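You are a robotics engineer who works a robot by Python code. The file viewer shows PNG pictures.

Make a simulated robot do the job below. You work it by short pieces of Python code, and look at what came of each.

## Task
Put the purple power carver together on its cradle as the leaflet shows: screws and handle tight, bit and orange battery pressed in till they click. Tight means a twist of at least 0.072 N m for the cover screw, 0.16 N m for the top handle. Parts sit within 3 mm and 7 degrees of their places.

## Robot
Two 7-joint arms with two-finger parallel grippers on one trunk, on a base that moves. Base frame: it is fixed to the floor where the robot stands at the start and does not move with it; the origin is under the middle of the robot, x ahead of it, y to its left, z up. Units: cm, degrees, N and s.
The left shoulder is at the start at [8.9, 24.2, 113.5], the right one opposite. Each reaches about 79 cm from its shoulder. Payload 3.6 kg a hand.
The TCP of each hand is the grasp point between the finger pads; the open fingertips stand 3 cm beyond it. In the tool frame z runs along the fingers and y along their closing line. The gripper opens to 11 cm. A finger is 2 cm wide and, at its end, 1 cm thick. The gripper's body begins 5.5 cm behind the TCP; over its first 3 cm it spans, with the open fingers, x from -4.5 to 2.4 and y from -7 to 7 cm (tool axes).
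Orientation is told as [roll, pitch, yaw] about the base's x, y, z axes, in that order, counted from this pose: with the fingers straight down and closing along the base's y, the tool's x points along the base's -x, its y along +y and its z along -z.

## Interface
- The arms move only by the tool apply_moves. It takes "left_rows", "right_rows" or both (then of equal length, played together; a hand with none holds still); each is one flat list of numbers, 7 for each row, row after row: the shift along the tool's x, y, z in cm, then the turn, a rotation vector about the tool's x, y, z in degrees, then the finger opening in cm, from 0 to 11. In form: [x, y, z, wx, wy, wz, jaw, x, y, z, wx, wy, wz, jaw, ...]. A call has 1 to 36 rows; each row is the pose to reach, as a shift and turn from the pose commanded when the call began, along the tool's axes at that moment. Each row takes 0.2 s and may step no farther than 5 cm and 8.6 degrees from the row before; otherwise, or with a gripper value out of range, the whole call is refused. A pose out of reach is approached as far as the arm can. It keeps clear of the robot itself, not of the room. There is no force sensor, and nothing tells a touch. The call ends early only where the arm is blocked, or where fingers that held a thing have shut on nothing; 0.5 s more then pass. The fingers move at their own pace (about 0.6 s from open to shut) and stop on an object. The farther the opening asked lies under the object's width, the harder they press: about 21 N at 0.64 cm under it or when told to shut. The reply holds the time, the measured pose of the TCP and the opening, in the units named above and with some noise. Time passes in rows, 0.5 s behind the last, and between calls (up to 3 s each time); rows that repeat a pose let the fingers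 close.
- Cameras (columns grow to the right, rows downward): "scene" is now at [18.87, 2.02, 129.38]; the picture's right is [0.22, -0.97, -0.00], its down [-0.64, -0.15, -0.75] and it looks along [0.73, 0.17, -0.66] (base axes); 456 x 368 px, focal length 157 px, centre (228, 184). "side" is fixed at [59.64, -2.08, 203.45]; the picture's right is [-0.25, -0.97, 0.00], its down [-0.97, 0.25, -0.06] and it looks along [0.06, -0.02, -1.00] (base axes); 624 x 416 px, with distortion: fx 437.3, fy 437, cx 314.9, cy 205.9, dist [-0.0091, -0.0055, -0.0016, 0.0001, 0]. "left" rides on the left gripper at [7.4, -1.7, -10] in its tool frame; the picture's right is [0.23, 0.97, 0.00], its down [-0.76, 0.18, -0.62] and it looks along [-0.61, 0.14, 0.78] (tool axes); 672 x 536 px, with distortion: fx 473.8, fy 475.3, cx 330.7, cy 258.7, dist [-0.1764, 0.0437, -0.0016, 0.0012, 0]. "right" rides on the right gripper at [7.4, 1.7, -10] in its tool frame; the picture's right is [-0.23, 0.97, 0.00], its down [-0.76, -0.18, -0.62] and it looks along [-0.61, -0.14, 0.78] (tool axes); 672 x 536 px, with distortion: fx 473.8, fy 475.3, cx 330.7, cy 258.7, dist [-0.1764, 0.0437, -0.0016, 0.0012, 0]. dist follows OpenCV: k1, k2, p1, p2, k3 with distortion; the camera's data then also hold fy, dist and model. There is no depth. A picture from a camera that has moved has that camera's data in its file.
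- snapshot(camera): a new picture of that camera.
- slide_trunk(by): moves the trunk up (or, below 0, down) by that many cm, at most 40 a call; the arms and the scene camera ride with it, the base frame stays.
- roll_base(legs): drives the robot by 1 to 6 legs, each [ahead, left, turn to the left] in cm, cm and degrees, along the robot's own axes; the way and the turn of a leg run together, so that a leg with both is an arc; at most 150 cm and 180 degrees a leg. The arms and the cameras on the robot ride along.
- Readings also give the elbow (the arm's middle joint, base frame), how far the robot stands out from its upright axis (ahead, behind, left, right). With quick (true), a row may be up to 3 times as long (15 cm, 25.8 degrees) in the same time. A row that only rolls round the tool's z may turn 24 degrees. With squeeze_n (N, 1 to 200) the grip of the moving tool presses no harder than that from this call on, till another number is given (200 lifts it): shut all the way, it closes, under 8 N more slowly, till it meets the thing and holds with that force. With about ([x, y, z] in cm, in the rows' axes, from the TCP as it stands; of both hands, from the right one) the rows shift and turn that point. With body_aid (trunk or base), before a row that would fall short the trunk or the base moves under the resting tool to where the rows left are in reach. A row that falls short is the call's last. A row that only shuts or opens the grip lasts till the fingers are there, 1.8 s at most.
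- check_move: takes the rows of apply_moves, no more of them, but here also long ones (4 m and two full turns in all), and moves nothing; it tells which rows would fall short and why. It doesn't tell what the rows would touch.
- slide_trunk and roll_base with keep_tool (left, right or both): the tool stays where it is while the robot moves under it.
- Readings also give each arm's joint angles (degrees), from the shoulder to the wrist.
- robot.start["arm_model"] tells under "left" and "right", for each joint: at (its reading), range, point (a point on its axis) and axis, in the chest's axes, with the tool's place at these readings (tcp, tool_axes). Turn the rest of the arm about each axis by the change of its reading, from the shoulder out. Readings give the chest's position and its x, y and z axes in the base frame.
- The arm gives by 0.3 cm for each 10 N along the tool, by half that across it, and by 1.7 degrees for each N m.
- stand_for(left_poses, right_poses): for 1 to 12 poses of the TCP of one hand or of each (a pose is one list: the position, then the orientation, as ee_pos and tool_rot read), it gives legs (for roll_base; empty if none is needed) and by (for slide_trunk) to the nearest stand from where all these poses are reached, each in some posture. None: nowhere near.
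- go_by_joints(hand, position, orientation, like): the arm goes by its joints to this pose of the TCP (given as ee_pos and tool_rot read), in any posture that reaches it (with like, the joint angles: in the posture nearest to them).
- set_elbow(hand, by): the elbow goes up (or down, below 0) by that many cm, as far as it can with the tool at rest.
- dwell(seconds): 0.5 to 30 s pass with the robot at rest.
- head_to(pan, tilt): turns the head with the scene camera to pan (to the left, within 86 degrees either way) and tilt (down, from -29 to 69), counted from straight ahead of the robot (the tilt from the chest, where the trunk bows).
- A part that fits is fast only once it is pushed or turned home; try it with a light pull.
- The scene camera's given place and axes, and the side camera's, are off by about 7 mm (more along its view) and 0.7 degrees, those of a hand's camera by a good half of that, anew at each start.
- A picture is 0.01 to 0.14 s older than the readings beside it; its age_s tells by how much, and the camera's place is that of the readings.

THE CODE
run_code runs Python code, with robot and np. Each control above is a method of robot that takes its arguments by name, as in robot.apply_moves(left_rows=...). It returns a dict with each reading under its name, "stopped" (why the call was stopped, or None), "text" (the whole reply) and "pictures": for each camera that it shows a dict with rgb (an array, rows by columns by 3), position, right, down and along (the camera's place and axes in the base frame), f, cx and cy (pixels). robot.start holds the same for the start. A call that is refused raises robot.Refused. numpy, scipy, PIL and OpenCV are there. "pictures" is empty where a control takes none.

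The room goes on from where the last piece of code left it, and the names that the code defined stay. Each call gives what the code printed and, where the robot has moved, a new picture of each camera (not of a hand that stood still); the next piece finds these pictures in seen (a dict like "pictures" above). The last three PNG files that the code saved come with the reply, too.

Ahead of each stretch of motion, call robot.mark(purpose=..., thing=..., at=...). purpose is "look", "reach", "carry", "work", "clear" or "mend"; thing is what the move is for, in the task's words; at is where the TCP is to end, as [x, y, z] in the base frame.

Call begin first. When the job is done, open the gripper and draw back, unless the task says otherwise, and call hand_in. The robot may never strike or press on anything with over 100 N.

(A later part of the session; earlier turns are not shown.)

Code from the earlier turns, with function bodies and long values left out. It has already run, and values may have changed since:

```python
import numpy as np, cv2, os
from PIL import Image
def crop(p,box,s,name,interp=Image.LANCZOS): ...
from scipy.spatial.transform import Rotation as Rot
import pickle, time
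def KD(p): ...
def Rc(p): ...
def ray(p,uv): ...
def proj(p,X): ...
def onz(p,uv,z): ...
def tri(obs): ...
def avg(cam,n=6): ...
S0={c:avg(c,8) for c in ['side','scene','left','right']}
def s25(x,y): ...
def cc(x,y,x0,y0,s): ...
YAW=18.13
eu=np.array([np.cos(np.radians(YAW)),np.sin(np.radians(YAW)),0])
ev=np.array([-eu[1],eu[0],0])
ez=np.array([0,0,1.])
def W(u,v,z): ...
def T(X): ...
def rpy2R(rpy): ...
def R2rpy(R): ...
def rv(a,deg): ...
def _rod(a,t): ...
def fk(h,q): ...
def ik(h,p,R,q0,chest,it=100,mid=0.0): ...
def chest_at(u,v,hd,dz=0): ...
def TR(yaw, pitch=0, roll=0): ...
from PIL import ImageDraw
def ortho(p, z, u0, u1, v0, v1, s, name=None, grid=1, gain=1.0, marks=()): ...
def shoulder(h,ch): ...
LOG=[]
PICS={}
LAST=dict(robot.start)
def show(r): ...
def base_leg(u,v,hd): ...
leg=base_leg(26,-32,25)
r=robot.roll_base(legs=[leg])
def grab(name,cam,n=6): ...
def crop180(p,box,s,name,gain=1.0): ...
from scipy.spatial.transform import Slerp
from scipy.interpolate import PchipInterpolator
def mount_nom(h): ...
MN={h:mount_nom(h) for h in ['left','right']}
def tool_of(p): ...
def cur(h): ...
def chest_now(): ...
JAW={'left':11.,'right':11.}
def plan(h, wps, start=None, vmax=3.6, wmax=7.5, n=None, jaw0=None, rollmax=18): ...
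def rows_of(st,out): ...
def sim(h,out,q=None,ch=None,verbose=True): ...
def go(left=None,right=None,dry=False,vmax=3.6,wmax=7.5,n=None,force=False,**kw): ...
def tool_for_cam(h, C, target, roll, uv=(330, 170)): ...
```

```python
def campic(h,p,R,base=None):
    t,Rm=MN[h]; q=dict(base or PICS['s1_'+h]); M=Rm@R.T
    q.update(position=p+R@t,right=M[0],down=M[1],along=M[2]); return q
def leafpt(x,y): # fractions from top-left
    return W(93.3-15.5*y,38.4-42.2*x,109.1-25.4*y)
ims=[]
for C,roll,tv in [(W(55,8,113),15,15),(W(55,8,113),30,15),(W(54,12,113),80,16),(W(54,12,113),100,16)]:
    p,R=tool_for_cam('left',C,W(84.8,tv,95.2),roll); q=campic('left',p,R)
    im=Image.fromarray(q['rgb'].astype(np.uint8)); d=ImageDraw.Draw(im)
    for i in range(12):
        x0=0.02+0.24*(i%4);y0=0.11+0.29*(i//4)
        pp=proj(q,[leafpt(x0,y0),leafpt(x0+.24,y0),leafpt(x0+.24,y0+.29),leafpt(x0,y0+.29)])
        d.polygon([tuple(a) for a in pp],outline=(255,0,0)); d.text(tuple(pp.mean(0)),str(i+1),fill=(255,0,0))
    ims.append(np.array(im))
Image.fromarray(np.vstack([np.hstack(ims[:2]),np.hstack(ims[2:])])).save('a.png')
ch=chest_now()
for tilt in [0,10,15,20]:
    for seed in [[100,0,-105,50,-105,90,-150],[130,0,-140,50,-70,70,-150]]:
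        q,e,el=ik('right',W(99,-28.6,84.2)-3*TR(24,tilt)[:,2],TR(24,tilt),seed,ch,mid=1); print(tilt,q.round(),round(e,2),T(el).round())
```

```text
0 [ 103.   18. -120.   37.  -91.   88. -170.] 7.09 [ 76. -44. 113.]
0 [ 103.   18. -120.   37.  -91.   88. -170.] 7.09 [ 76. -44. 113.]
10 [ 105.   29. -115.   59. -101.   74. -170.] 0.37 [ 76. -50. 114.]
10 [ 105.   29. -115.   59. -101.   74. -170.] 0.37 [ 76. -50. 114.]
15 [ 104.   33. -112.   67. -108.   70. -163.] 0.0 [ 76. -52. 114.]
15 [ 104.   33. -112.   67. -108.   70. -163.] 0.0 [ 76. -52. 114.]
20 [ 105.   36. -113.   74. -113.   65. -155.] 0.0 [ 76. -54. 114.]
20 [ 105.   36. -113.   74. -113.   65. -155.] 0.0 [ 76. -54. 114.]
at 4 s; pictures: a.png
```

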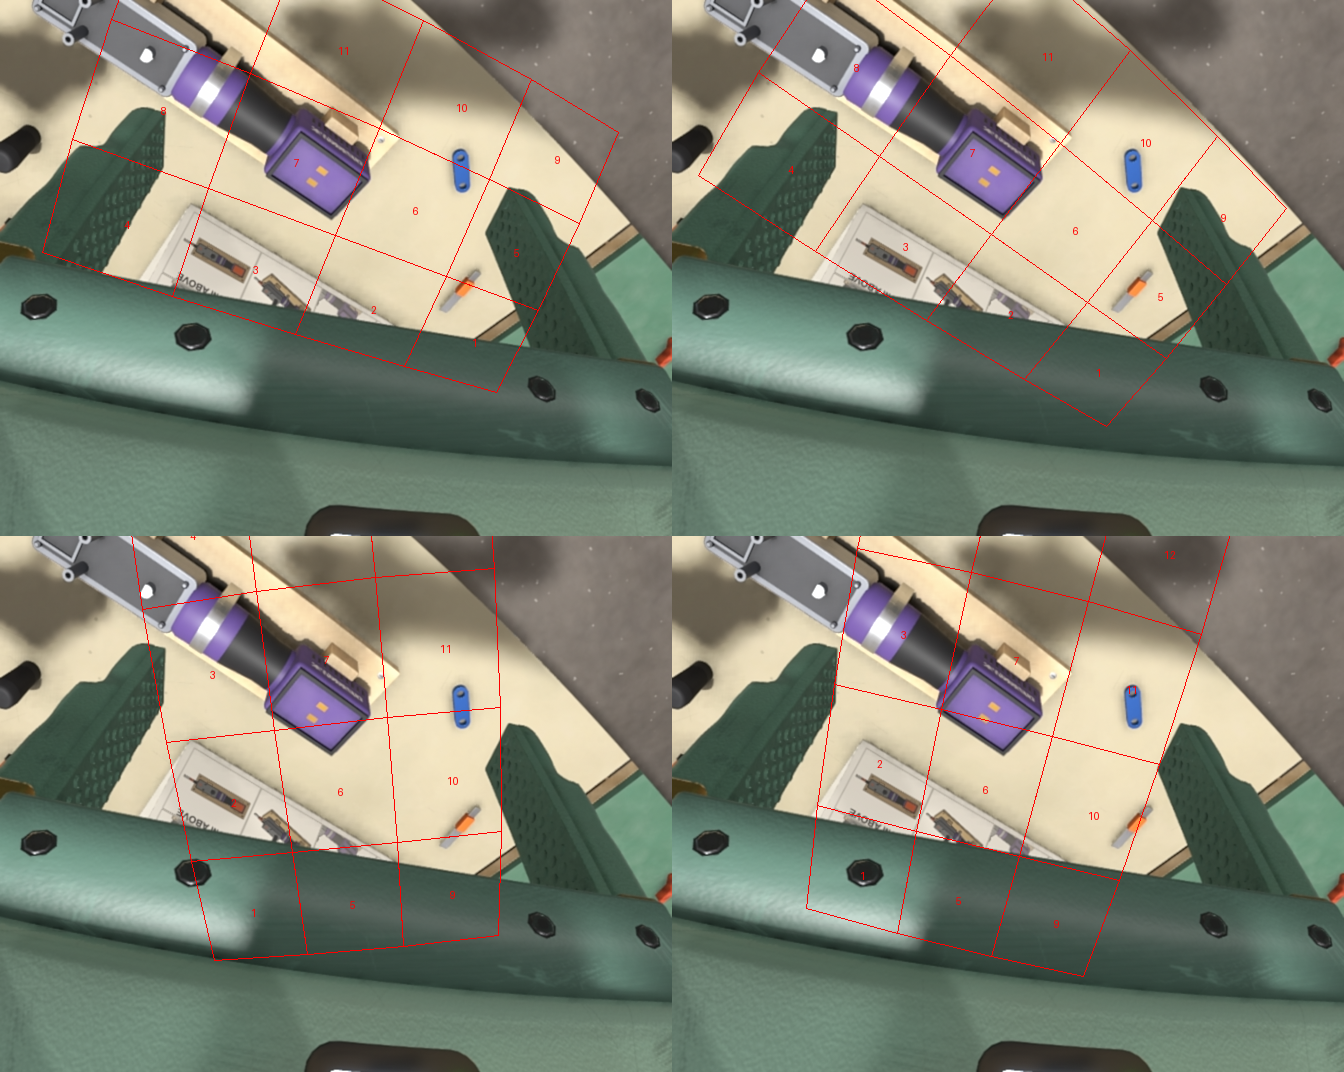

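```python
p,R=tool_for_cam('left',W(56,8,113),W(85.6,16,96.5),15)
pr=W(86.4,-16.5,98)
robot.mark(purpose='reach',thing='gear (left hand reads the leaflet)',at=list(pr))
r=go(left=[(p,R,11)],right=[(pr,TR(-35),7)])
for c in ['left','right']: grab('s2_'+c,c,8)
crop180(PICS['s2_left'],(0,0,672,380),2.4,'a.png')
crop180(PICS['s2_right'],(0,0,672,400),2.4,'b.png')
```

```text
t 7.5 stopped: None
  left uvz [ 67.3   11.55 108.84] rpy [ -7.3 -34.5  15.6] w 11.02 q [ 112.   57.  -82.  113. -124.   89. -159.] elb [ 31.  24. 117.]
  right uvz [ 86.4  -16.46  98.03] rpy [  0.1   0.1 -35. ] w 6.87 q [ 113.   16. -104.   65. -107.  102. -105.] elb [ 75. -43. 119.]
  chest [ 32.95 -29.33 113.78] base [ 26.36 -32.33] 24.6
   {"left joints allow a turn about the tool's z of": [10.0, -360.0], "right joints allow a turn about the tool's z of": [300.0, -60.0]}
at 7 s; pictures: scene, right, left, side, a.png, b.png
```

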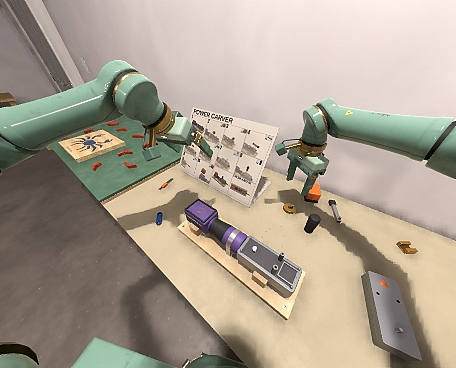

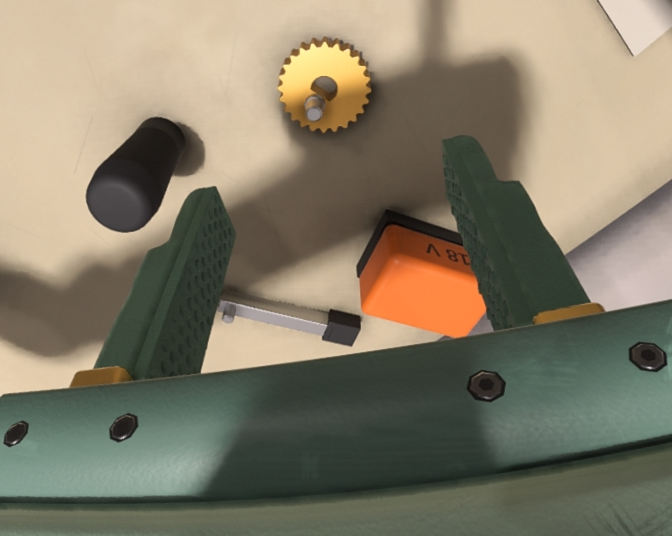

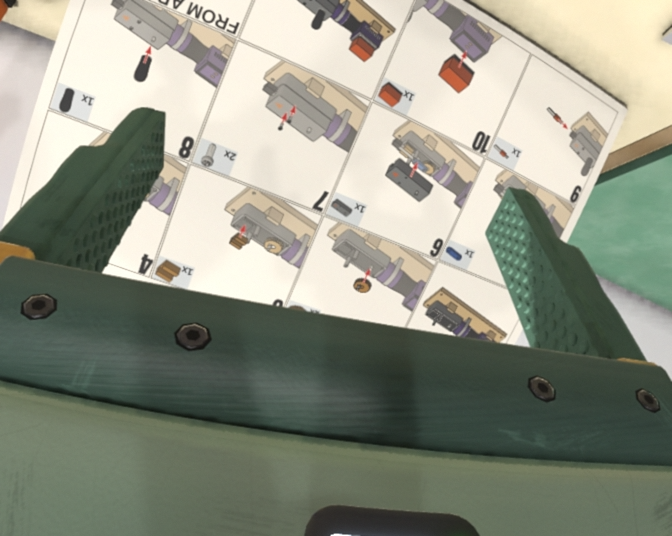

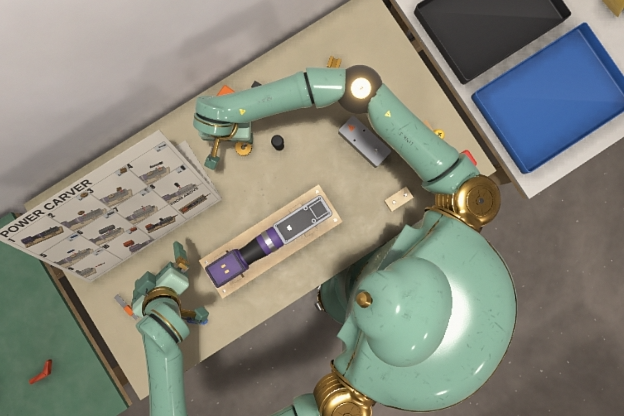

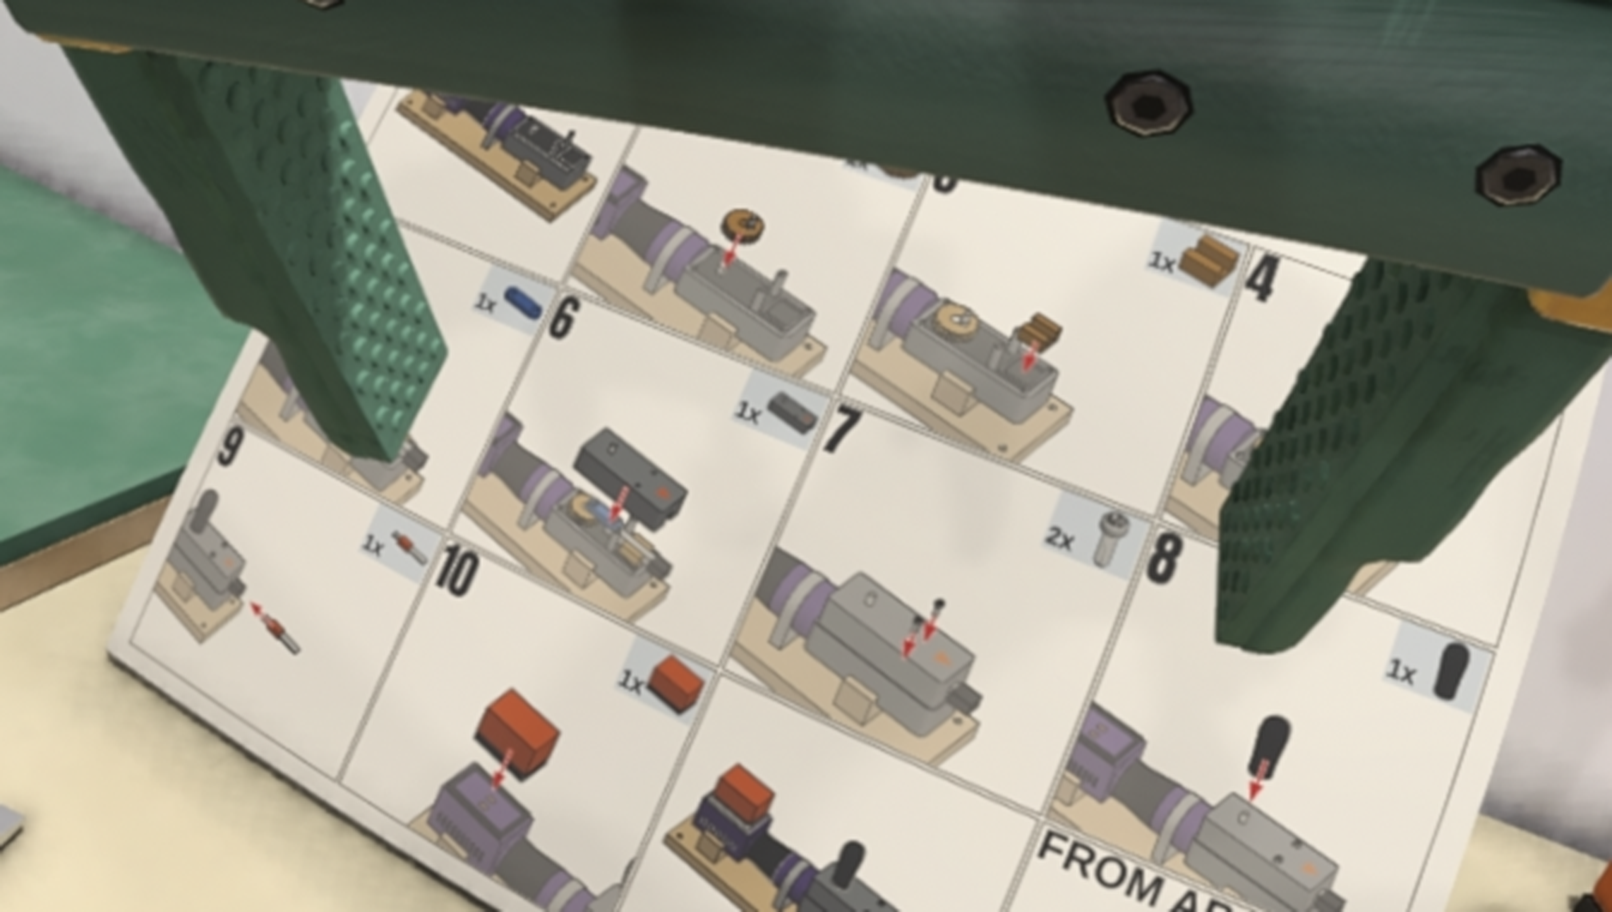

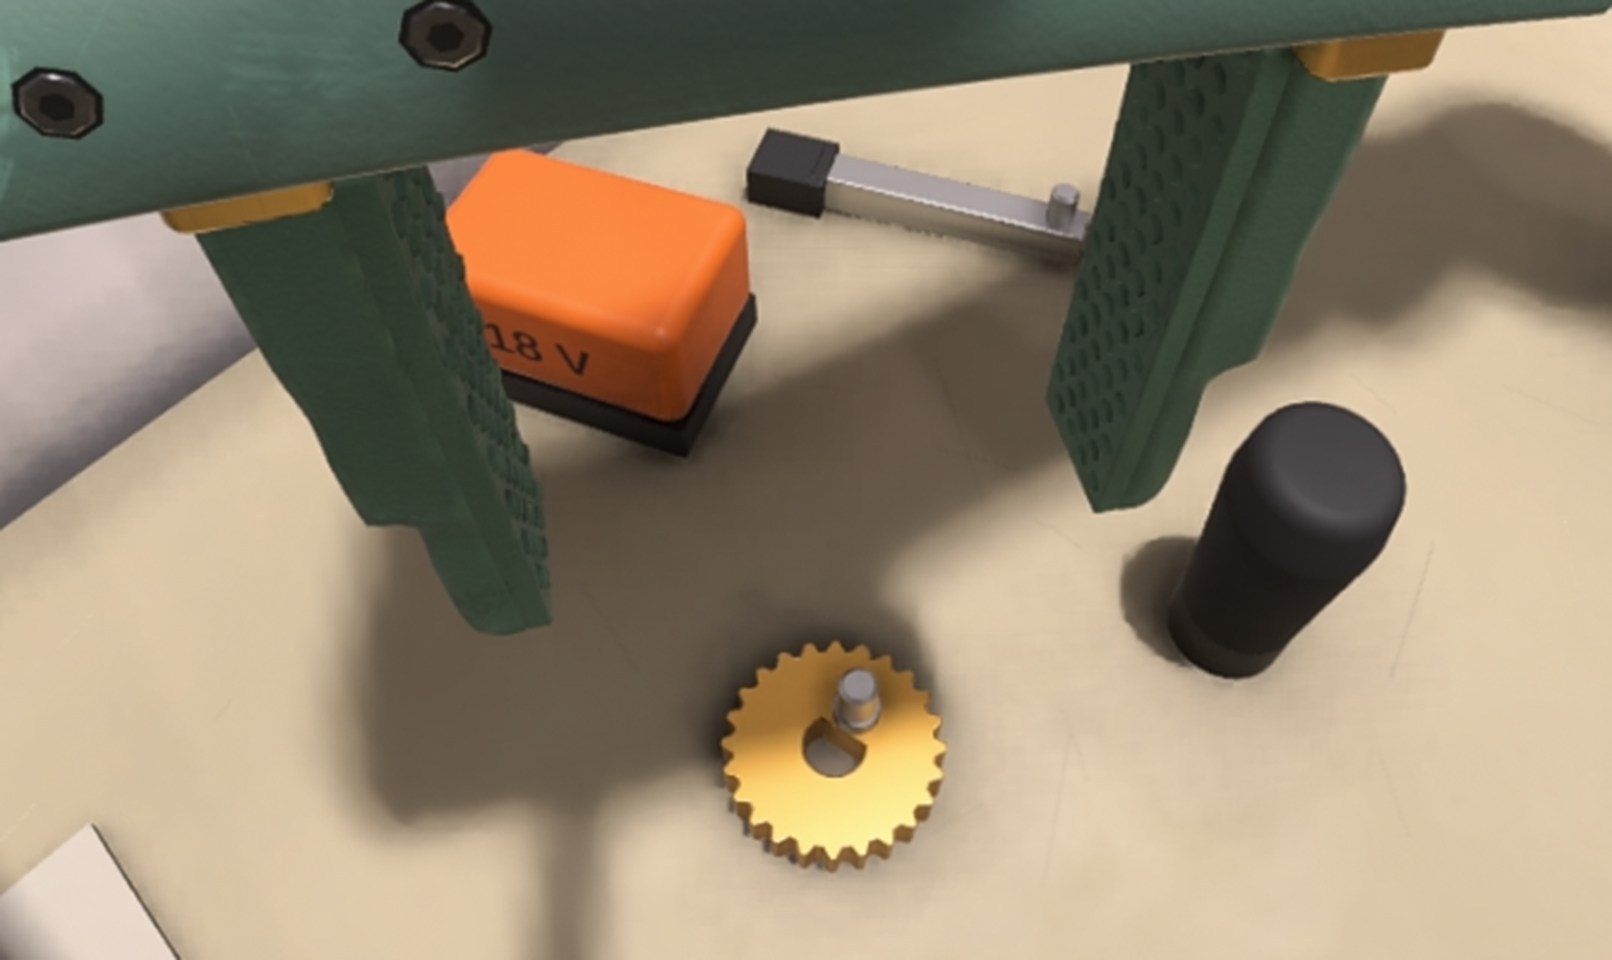

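```python
def leaf(p,x0,x1,y0,y1,s,name):
    xs=np.linspace(x0,x1,int((x1-x0)*42.2*s)); ys=np.linspace(y0,y1,int((y1-y0)*29.8*s))
    Xg,Yg=np.meshgrid(xs,ys); X=(93.3-15.5*Yg)[...,None]*eu+(38.4-42.2*Xg)[...,None]*ev+(109.1-25.4*Yg)[...,None]*ez
    m=proj(p,X).astype(np.float32)
    im=np.asarray(p['rgb'],np.float32); im=im+1.0*(im-cv2.GaussianBlur(im,(0,0),1.0))
    w=cv2.remap(im,m[...,0],m[...,1],cv2.INTER_LANCZOS4)
    Image.fromarray(np.clip(w,0,255).astype(np.uint8)).save(name)
p=grab('s2_left','left',16)
leaf(p,0.2,0.8,0.12,0.72,60,'a.png')
leaf(p,-0.02,0.75,0.66,1.02,50,'b.png')
leaf(PICS['s1_left'],0.45,1.02,0.66,1.02,60,'c.png')
```

```text
at 7 s; pictures: a.png, b.png, c.png
```

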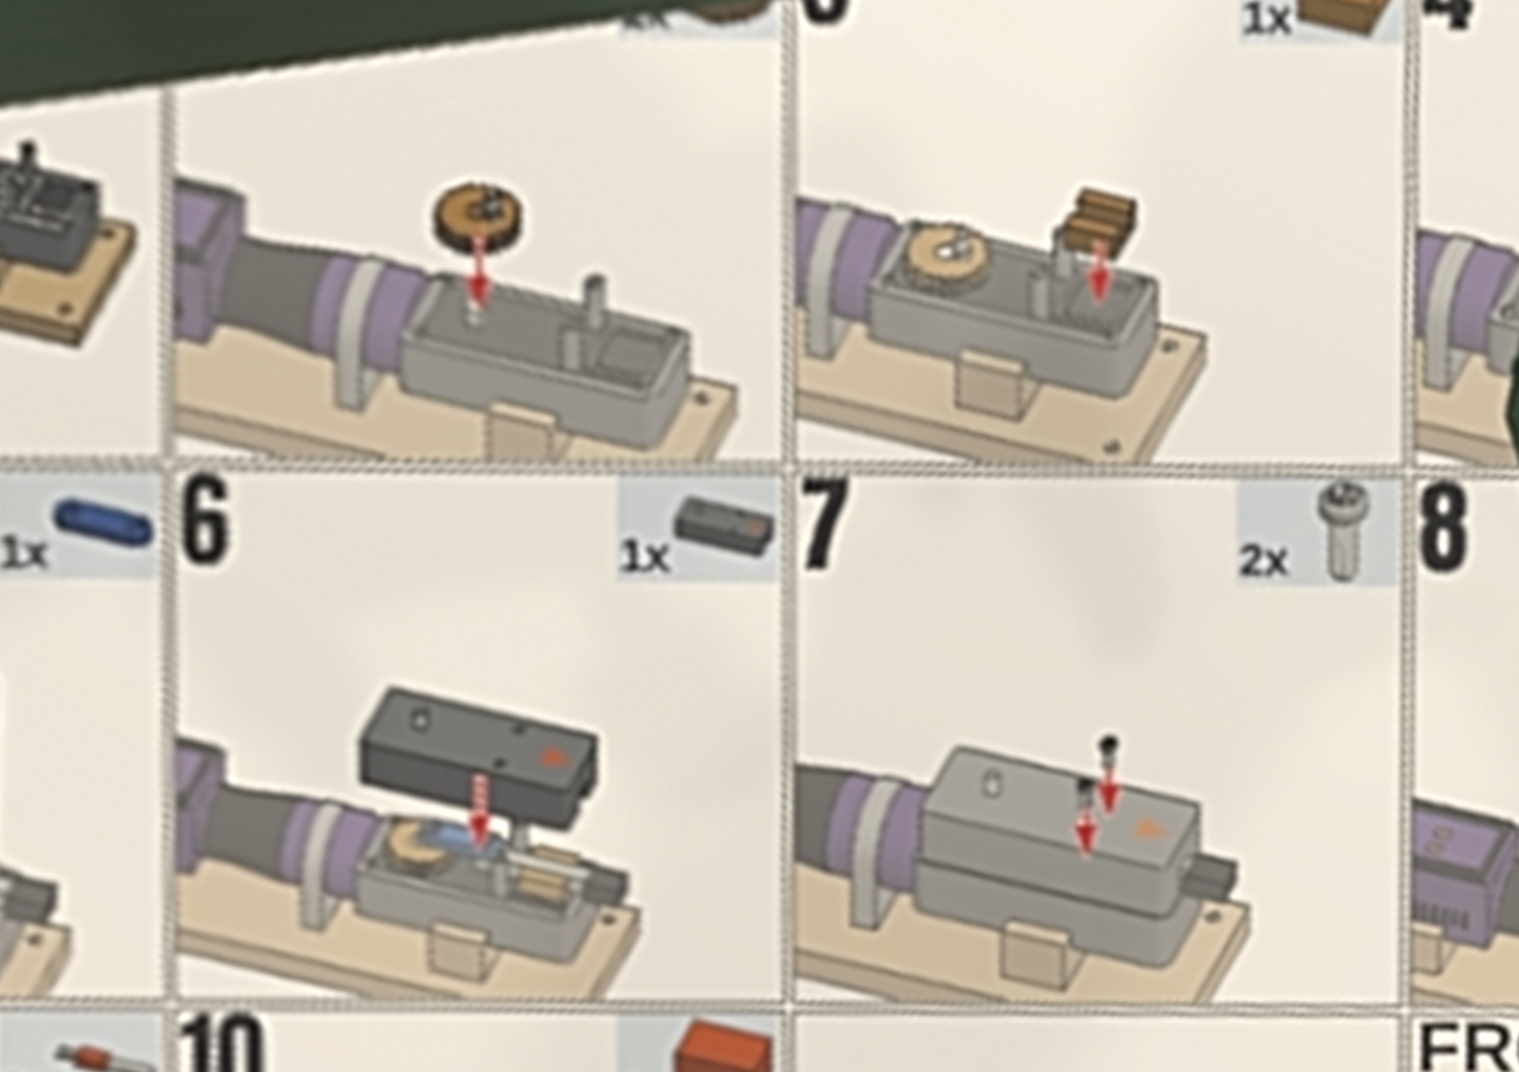

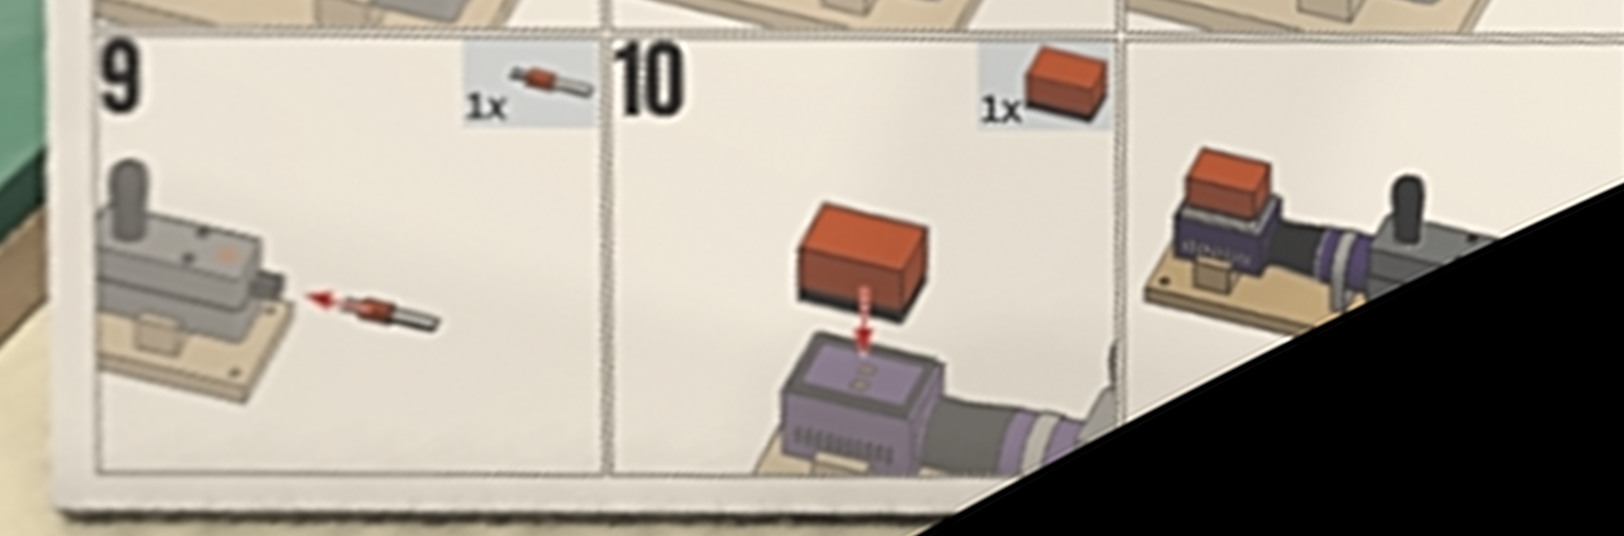

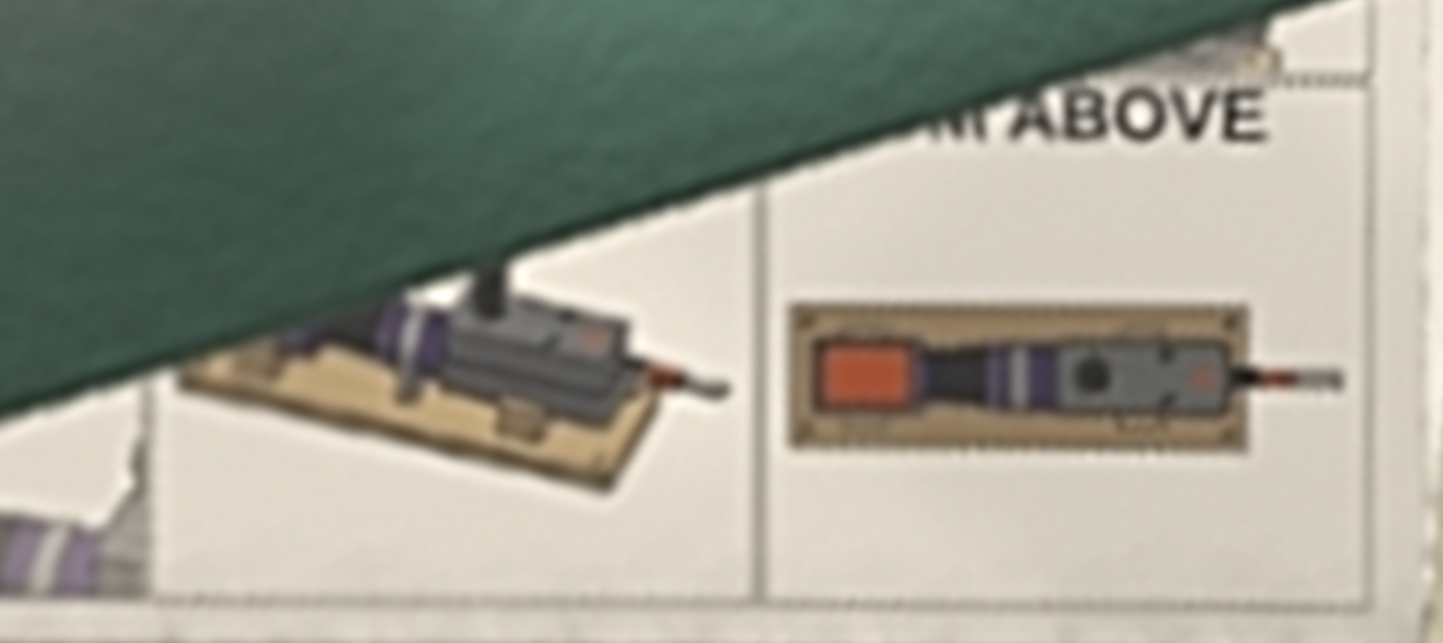

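```python
def tiles(items,name,half=12,s=12,cols=5,stretch=True):
    # items: (pic name, uv, label); ticks every 2 px, cross = estimate
    ts=[]
    for it in items:
        p=PICS[it[0]]; uv=np.array(it[1],float); n=2*half*s
        g=(np.arange(n)-(n-1)/2)/s; mx,my=np.meshgrid(g+uv[0],g+uv[1])
        w=cv2.remap(np.asarray(p['rgb'],np.float32),mx.astype(np.float32),my.astype(np.float32),cv2.INTER_CUBIC)
        if stretch: lo,hi=w.min(),w.max(); w=255*np.clip((w-lo)/(hi-lo+1e-6),0,1)**0.8
        im=Image.fromarray(np.clip(w,0,255).astype(np.uint8)); d=ImageDraw.Draw(im); c=n//2
        for a,b in [((c-14,c),(c-3,c)),((c+3,c),(c+14,c)),((c,c-14),(c,c-3)),((c,c+3),(c,c+14))]: d.line([a,b],fill=(255,0,0))
        d.rectangle([0,0,n-1,n-1],outline=(255,255,255)); d.text((3,2),'%s %s'%(it[0],it[2] if len(it)>2 else ''),fill=(0,255,255),stroke_width=1,stroke_fill=(0,0,0))
        ts.append(np.array(im))
    while len(ts)%cols: ts.append(ts[0]*0)
    Image.fromarray(np.vstack([np.hstack(ts[i:i+cols]) for i in range(0,len(ts),cols)])).save(name)
def zoom(n,box,s,name,gain=1.0,gamma=1.0,lines=(),pts=(),tick=10):
    # picture coordinate = box[:2] + shown/s - 0.5
    p=PICS[n] if isinstance(n,str) else n
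    x0,y0,x1,y1=box; gx=x0+(np.arange(int((x1-x0)*s))+.5)/s-.5; gy=y0+(np.arange(int((y1-y0)*s))+.5)/s-.5
    mx,my=np.meshgrid(gx,gy); w=cv2.remap(np.asarray(p['rgb'],np.float32),mx.astype(np.float32),my.astype(np.float32),cv2.INTER_CUBIC)
    im=Image.fromarray((255*np.clip(w*gain/255,0,1)**gamma).astype(np.uint8)); d=ImageDraw.Draw(im)
    cols=[(255,0,0),(0,255,0),(0,255,255),(255,0,255),(255,255,0)]
    for i,l in enumerate(lines):
        col=cols[0]
        if isinstance(l,tuple): l,ci=l; col=cols[ci]
        a=(proj(p,l)+.5-[x0,y0])*s; d.line([tuple(b) for b in a],fill=col)
    for X in pts:
        a=((proj(p,X) if len(X)==3 else np.array(X))+.5-[x0,y0])*s; d.ellipse([a[0]-2,a[1]-2,a[0]+2,a[1]+2],outline=(0,255,0))
    if name: im.save(name)
    return im
FC={('s1_right','An'):(158.5,200.5),('s1_right','Af'):(180.5,245),('s1_right','Bn'):(510.5,127.5),('s1_right','Bf'):(511,183),
('s2_right','An'):(215,186),('s2_right','Af'):(235.5,232.5),('s2_right','Bn'):(442,139.5),
('s2_left','An'):(164.5,112.5),('s2_left','Af'):(164,166),('s2_left','Bn'):(508.5,187),('s2_left','Bf'):(485.5,233),
('s0_left','An'):(164.5,112.5),('s0_left','Af'):(164,166),('s0_left','Bn'):(508.5,187),('s0_left','Bf'):(485.5,233)}
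tiles([(k[0],v,k[1]) for k,v in FC.items()],'a.png')
```

```text
at 7 s; pictures: a.png
```

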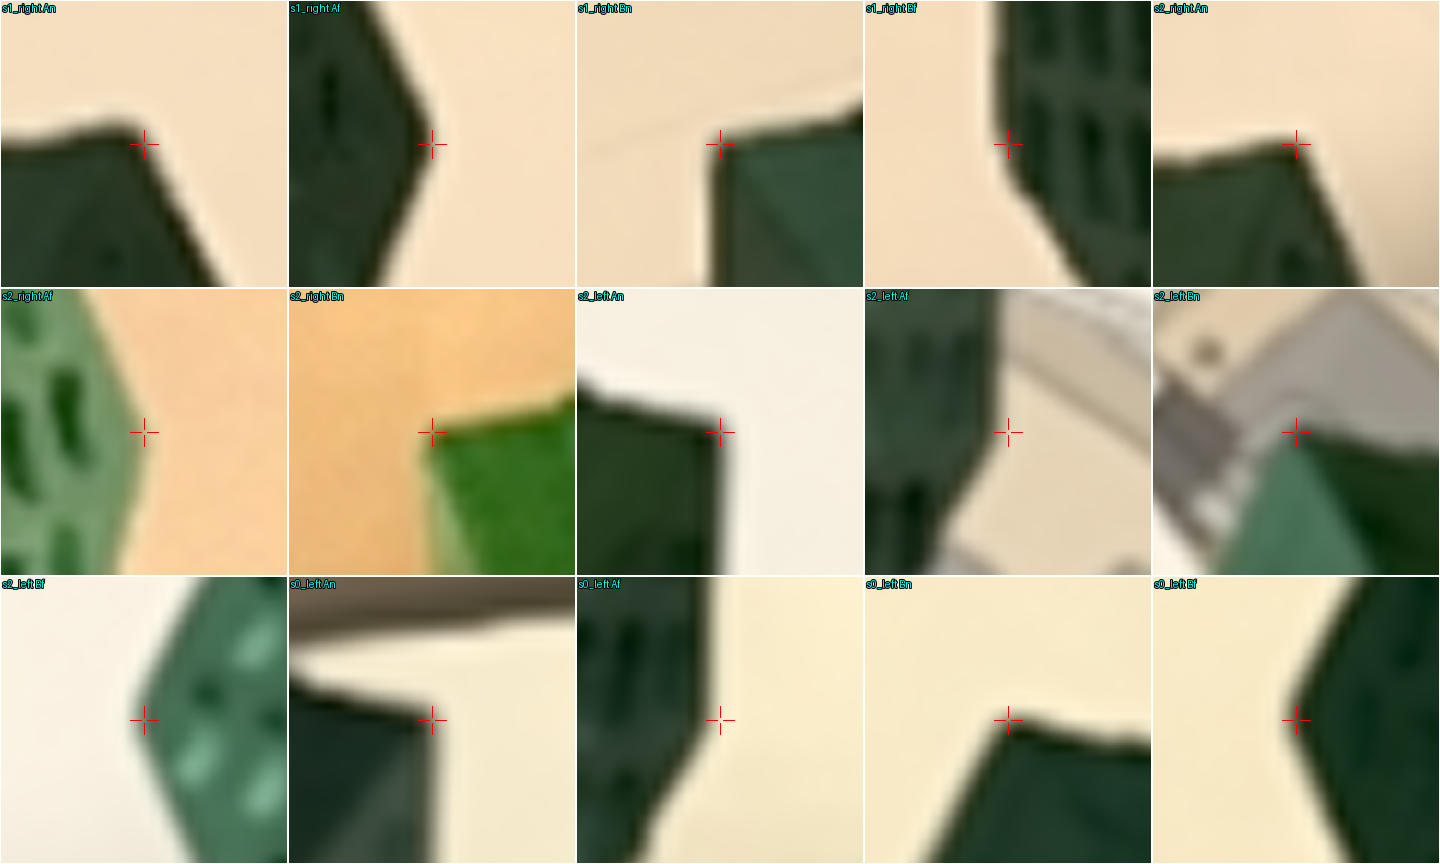

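```python
FC={('s1_right','An'):(157.7,198.5),('s1_right','Af'):(180.8,244.5),('s1_right','Bn'):(509.6,127.0),('s1_right','Bf'):(509.8,183.5),
('s2_right','An'):(215.1,185.5),('s2_right','Af'):(236,233),('s2_right','Bn'):(441,139.3),
('s0_left','An'):(165,111.8),('s0_left','Af'):(163,166),('s0_left','Bn'):(508.2,186.3),('s0_left','Bf'):(484.6,232.3)}
OBS={}
def add(pic,**k):
    for n,uv in k.items(): OBS[(pic,n)]=np.array(uv,float)
add('s0_side',csNL=s25(560,727),csNR=s25(838,550),csFL=s25(515,655),bossN=s25(785,551),bossF=s25(764,520),scr1=s25(985,505),scr2=s25(1014,488),goldN=s25(567,678),goldF=s25(558,665),covL=s25(886,350),covR=s25(910,325),gpin=cc(222,416,190,40,4),link=s25(494,800),batNL=cc(194,309,190,40,4),lstand=cc(925,100,0,120,5),cNL=cc(132,1033,190,40,4),cNR=cc(610,724,190,40,4))
add('s0_left',csNL=cc(845,229,90,120,3),goldN=cc(723,435,90,120,3),goldF=cc(726,468,90,120,3),post=cc(245,460,90,120,3),lh1=cc(1074,112,90,120,3),lh2=cc(1144,166,90,120,3),link=cc(1109,139,90,120,3),pinNL=cc(294,403,90,120,3),pinFL=cc(323,490,90,120,3),cNL=cc(882,193,90,120,3),bayFL=cc(837,508,90,120,3),bayFR=cc(625,521,90,120,3))
add('s1_left',csNL=(380.5,139),goldN=(322,170.5),goldF=(311.5,182),post=(146,55.5),lh1=(460.5,157.5),lh2=(462,185.5),link=(461.2,171.5),pinNL=(185,49),pinFL=(158,85),bossF=(68,39),cNL=(399,138),bayFL=(330.5,219.5),bayFR=(265,175))
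add('s0_right',csNR=cc(683,245,200,170,3),bossN=cc(927,424,200,170,3),scr1=cc(212,349,200,170,3),scr2=cc(130,386,200,170,3),cNR=cc(624,231,200,170,3))
add('s1_right',covL=(118.5,42.5),covR=(73.5,47),gpin=(390,252),batNL=(346.5,288.5),batNR=(304.5,294),rpin=(235,263.5),lstand=(470,324),pinNL=(564,30),rhFL=(272,317.5),rhFR=(255,320.5))
add('s2_right',gpin=(314,113.5),batNL=(386,209),batNR=(356,266),rpin=(228,318.5),lstand=(633,56),rhFL=(360.5,327),rhFR=(351.5,345.5))
def review(pics,name='a.png',**k):
    it=[(a,v,b) for (a,b),v in OBS.items() if a in pics]; tiles(it,name,**k)
review(['s0_side'],'a.png',half=7,s=18,cols=6);review(['s0_left','s1_left'],'b.png',half=7,s=16,cols=7);review(['s0_right','s1_right','s2_right'],'c.png',half=10,s=12,cols=6)
```

```text
at 7 s; pictures: a.png, b.png, c.png
```

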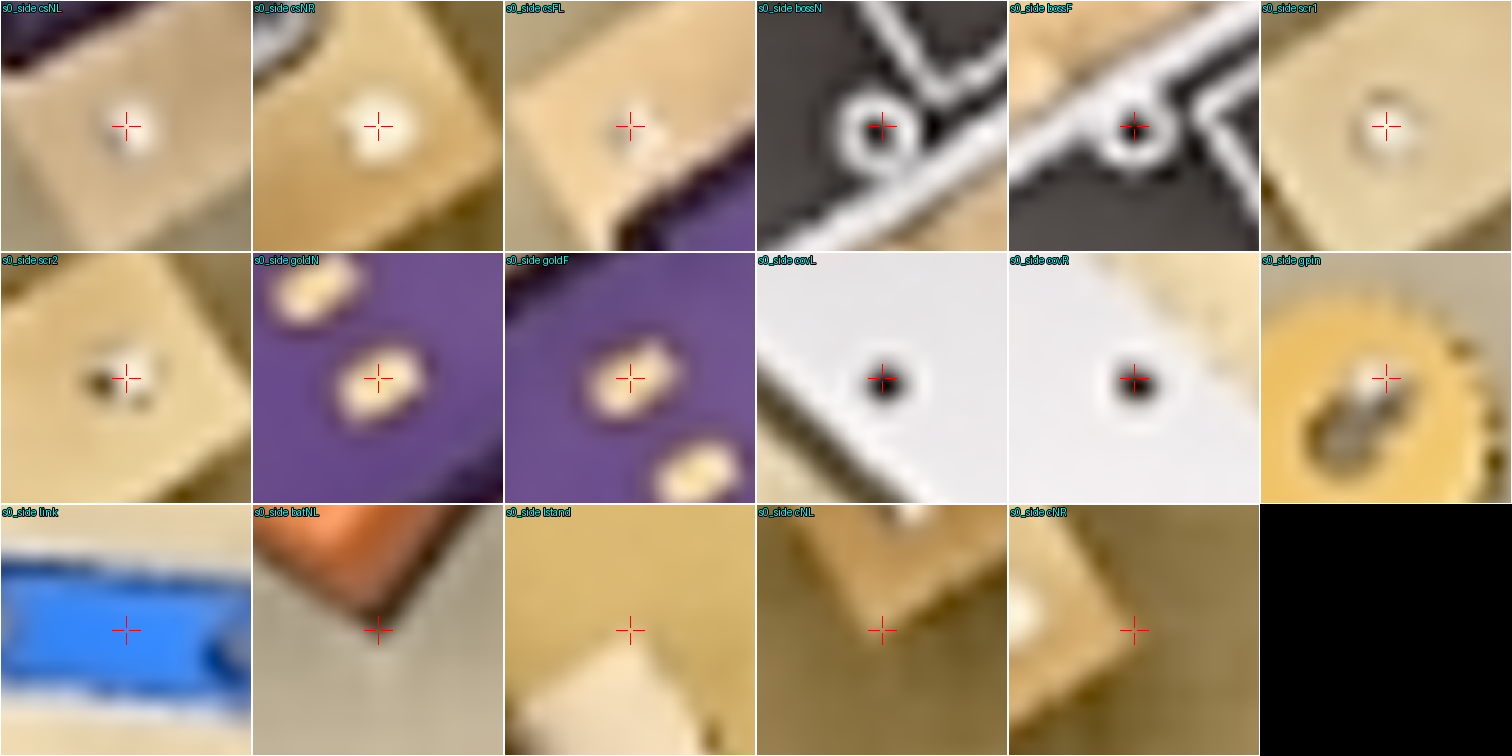

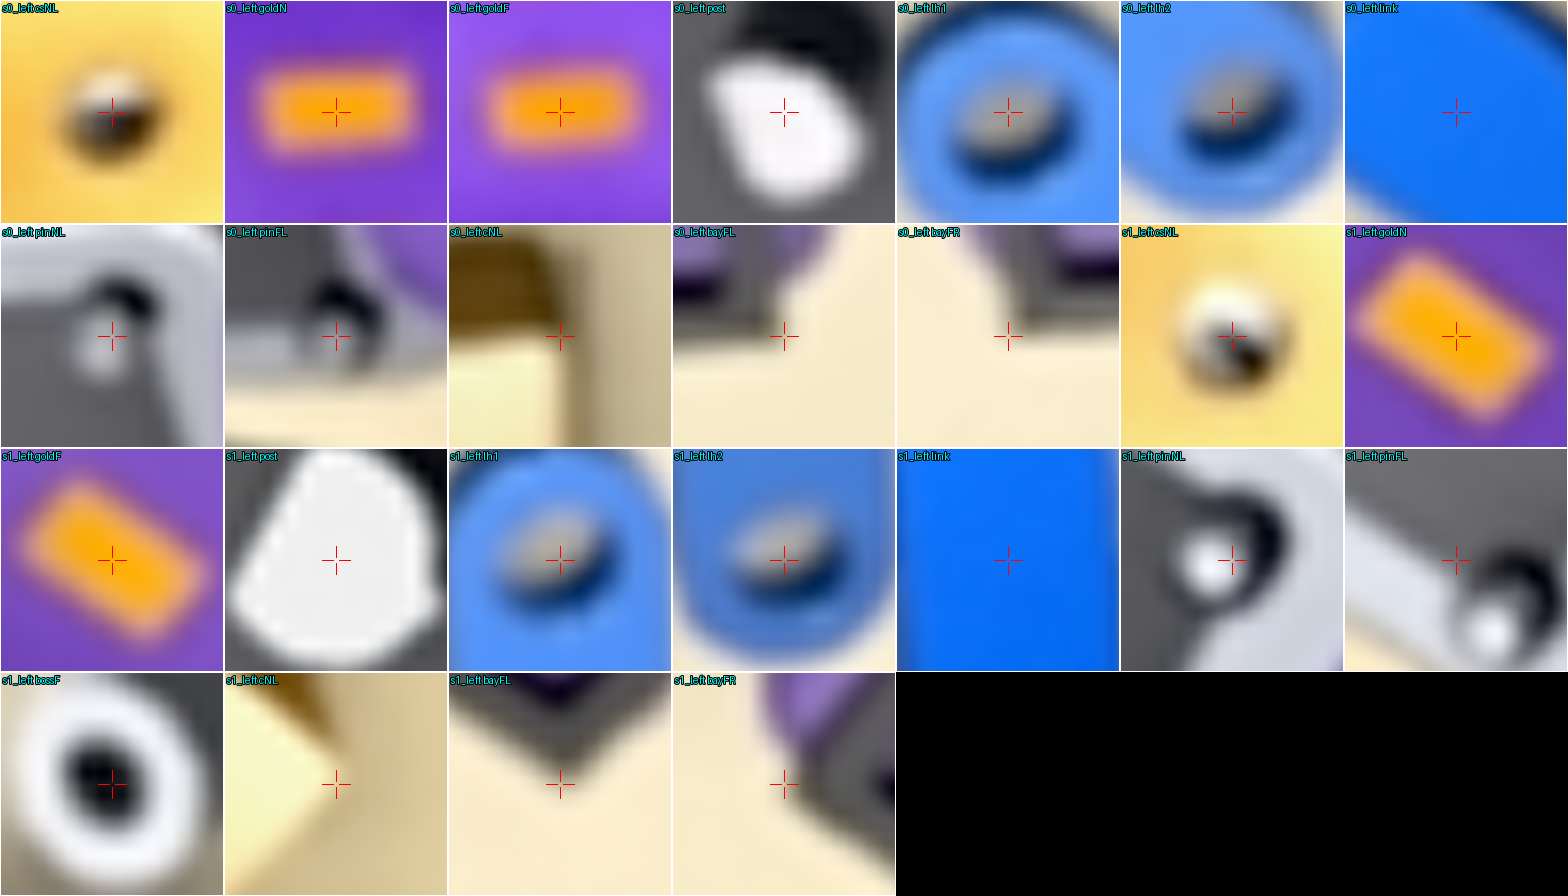

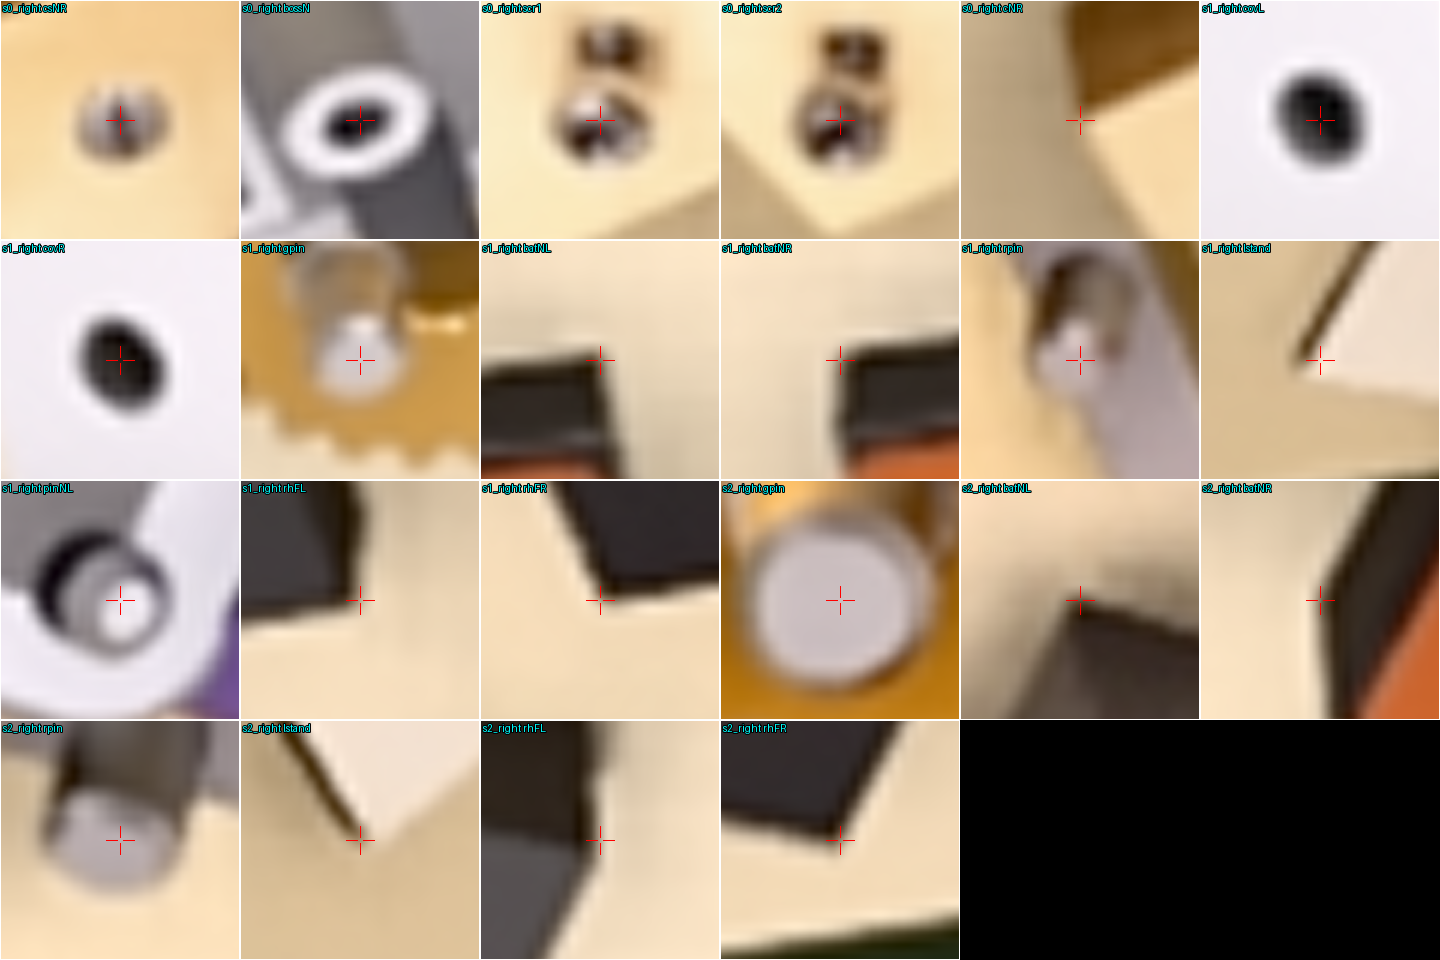

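```python
from scipy.optimize import least_squares
def nudge(pic,s,**k):
    for n,d in k.items(): OBS[(pic,n)]=OBS[(pic,n)]+np.array(d)/s
nudge('s0_side',18,csNL=(2,3),bossN=(-2,7),bossF=(0,2),scr1=(2,2),scr2=(-5,0),goldN=(2,6),goldF=(2,3),covL=(3,6),covR=(2,6),gpin=(-10,-2),link=(-5,8),batNL=(0,14),lstand=(7,2),cNL=(-6,13),cNR=(2,14))
nudge('s0_left',16,csNL=(0,4),goldN=(0,-2),goldF=(3,-3),lh1=(5,17),lh2=(6,0),link=(5,8),pinNL=(-10,15),pinFL=(-2,14),cNL=(-2,-5),bayFL=(-2,4),bayFR=(8,0))
nudge('s1_left',16,csNL=(0,-2),goldN=(-4,0),goldF=(0,-2),lh1=(-2,3),lh2=(3,0),link=(0,2),pinNL=(-22,6),pinFL=(37,73),bossF=(-7,-2),cNL=(8,-8),bayFL=(3,2),bayFR=(4,14))
nudge('s0_right',12,csNR=(2,4),bossN=(-3,3),scr1=(0,8),scr2=(-2,8),cNR=(2,-4))
nudge('s1_right',12,covL=(0,-2),covR=(1,3),gpin=(-2,5),batNL=(0,-9),rpin=(-10,8),lstand=(-19,15),pinNL=(5,12),rhFL=(-10,6),rhFR=(4,3))
nudge('s2_right',12,gpin=(-9,6),batNL=(-10,-3),rpin=(-5,4),lstand=(13,12),rhFL=(-8,14),rhFR=(-2,5))
for k in [('s2_right','batNR'),('s0_left','post'),('s1_left','post')]: OBS.pop(k)
CAL={'left':np.zeros(6),'right':np.zeros(6),'side':np.zeros(6),'scene':np.zeros(6)}; PD={}; PT={}
def fix(p,c=None,d=None):
    # corrected camera: shift (cm) and turn (deg) in camera axes; d: extra pose error of this picture
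    if isinstance(p,str): d=PD.get(p) if d is None else d; p=PICS[p]
    c=CAL[p['cam']] if c is None else c
    if d is not None: c=c+d
    M=Rc(p); q=dict(p); q['position']=p['position']+M.T@c[:3]; M=Rot.from_rotvec(c[3:],degrees=True).as_matrix().T@M
    q.update(right=M[0],down=M[1],along=M[2]); return q
def ba(sp=0.03,sr=0.05,verbose=True,pix=0.3):
    global FP
    names=sorted({b for a,b in OBS if sum(1 for a2,b2 in OBS if b2==b)>1})
    pics=sorted({a for a,b in OBS if b in names}); hp=[a for a in pics if PICS[a]['cam']!='side']
    X0=[PT[n] if n in PT else tri([(fix(a),v) for (a,b),v in OBS.items() if b==n])[0] for n in names]
    x0=np.r_[CAL['left'],CAL['right'],CAL['side'],[1,3,0],np.ravel([PD.get(a,np.zeros(6)) for a in hp]),np.ravel(X0)]
    by={a:([names.index(b) for (a2,b) in OBS if a2==a and b in names],np.array([v for (a2,b),v in OBS.items() if a2==a and b in names])) for a in pics}
    TO={a:tool_of(PICS[a]) for a,b in FC}
    def un(x): return dict(left=x[:6],right=x[6:12],side=x[12:18]),x[18:21],dict(zip(hp,x[21:21+6*len(hp)].reshape(-1,6))),x[21+6*len(hp):].reshape(-1,3)
    def res(x,det=False):
        c,f,d,X=un(x); out=[];D={}
        for a in pics:
            e=proj(fix(PICS[a],c[PICS[a]['cam']],d.get(a)),X[by[a][0]])-by[a][1]; out.append(e.ravel()/pix)
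            if det: D.update({(a,names[i]):ee for i,ee in zip(by[a][0],e)})
        for (a,b),v in FC.items():
            h=PICS[a]['cam']; p,R=TO[a]; w=PICS[a]['read'][h+'_width']/2+f[2]
            e=proj(fix(PICS[a],c[h]),p+R@[f[0]*(1 if b[1]=='n' else -1),w*(-1 if b[0]=='A' else 1),f[1]])-v; out.append(e/0.6); D[(a,b)]=e
        out+=[c['left']/.3,c['right']/.3,c['side']/.7,(f-[1,3,0])/[.2,.05,.1]]+[v/([sp]*3+[sr]*3) for v in d.values()]
        return D if det else np.concatenate(out)
    s=least_squares(res,x0,loss='soft_l1',f_scale=2.0); c,f,d,X=un(s.x)
    CAL.update(c);PD.update(d);PT.update(dict(zip(names,X)));FP=f
    sg=np.sqrt(np.diag(np.linalg.inv(s.jac.T@s.jac))); cs,fs,ds,Xs=un(sg)
    print('cost',s.cost*2,'n',len(s.fun)-len(x0),'finger',f,fs)
    for k in c: print(k,c[k],cs[k])
    print('big',{k:v.round(1) for k,v in res(s.x,True).items() if np.linalg.norm(v)>0.8})
    if verbose:
        for n,x,e in zip(names,X,Xs):
            if verbose is True or n in verbose: print(n,T(x).round(2),e.round(2))
        if verbose is True:
            for a in d: print(a,d[a])
ba()
```

```text
cost 807.4758136838042 n 65 finger [0.969 3.004 0.131] [0.01  0.049 0.03 ]
left [-0.302  0.014 -0.39  -1.364  0.197 -0.604] [0.049 0.083 0.094 0.29  0.15  0.119]
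right [ 0.175 -0.108 -0.019  0.152 -0.11  -0.761] [0.05  0.062 0.098 0.208 0.166 0.118]
side [-0.793 -0.655  0.442 -0.419  0.387  1.086] [0.509 0.534 0.261 0.254 0.248 0.149]
big {('s0_left', 'pinNL'): array([14.3, -0.1]), ('s0_side', 'bossF'): array([-1.8,  0. ]), ('s0_side', 'lstand'): array([-1.8,  0.8]), ('s1_left', 'pinNL'): array([-2.9, 14.8]), ('s1_right', 'pinNL'): array([ -0. , -17.8]), ('s1_right', 'An'): array([ 0.1, -1. ]), ('s1_right', 'Bn'): array([-0.2,  1.1]), ('s2_right', 'Af'): array([-0.7,  0.5]), ('s2_right', 'Bn'): array([0.4, 0.7]), ('s0_left', 'An'): array([ 0.2, -1.1]), ('s0_left', 'Bn'): array([0.2, 1. ])}
batNL [ 94.27 -20.22  83.13] [0.1  0.07 0.25]
bayFL [63.99  7.3  94.35] [0.11 0.12 0.34]
bayFR [63.93 -0.72 94.45] [0.12 0.11 0.35]
bossF [ 62.77 -21.33  95.44] [0.13 0.15 0.33]
bossN [ 58.81 -21.76  93.92] [0.12 0.09 0.21]
cNL [55.2   9.74 86.27] [0.11 0.12 0.36]
cNR [ 54.4  -28.28  85.29] [0.13 0.1  0.25]
covL [ 70.54 -42.6   88.71] [0.22 0.16 0.53]
covR [ 71.45 -46.15  88.56] [0.21 0.17 0.46]
csNL [56.67  8.25 86.4 ] [0.11 0.11 0.36]
csNR [ 55.93 -26.84  85.38] [0.13 0.1  0.25]
goldF [61.9   3.25 93.99] [0.1  0.1  0.32]
goldN [60.3   3.24 94.  ] [0.09 0.1  0.31]
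gpin [ 86.38 -17.78  85.91] [0.06 0.06 0.2 ]
lh1 [52.8  17.21 85.36] [0.12 0.14 0.36]
lh2 [55.14 20.15 85.4 ] [0.12 0.15 0.38]
link [53.98 18.68 85.33] [0.12 0.14 0.37]
lstand [97.52 -4.   82.57] [0.23 0.23 0.53]
pinFL [ 63.44 -12.98  92.59] [0.17 0.11 0.42]
pinNL [ 61.8  -12.82  89.11] [0.38 0.62 0.55]
rhFL [ 99.5  -27.84  84.52] [0.11 0.09 0.22]
rhFR [100.33 -29.58  84.58] [0.12 0.09 0.22]
rpin [ 91.53 -32.59  85.57] [0.07 0.1  0.17]
scr1 [ 51.21 -42.45  86.34] [0.15 0.14 0.24]
scr2 [ 51.11 -45.95  86.43] [0.15 0.15 0.24]
s0_left [ 0.012 -0.016  0.02   0.045  0.064  0.045]
s0_right [ 0.034 -0.013 -0.01   0.028  0.09  -0.005]
s1_left [-0.028  0.083 -0.017 -0.126 -0.054 -0.303]
s1_right [-0.029 -0.024 -0.033 -0.015 -0.04  -0.043]
s2_right [-0.016 -0.017  0.021  0.026 -0.03  -0.041]
at 7 s; pictures: none, as the robot has not moved
```

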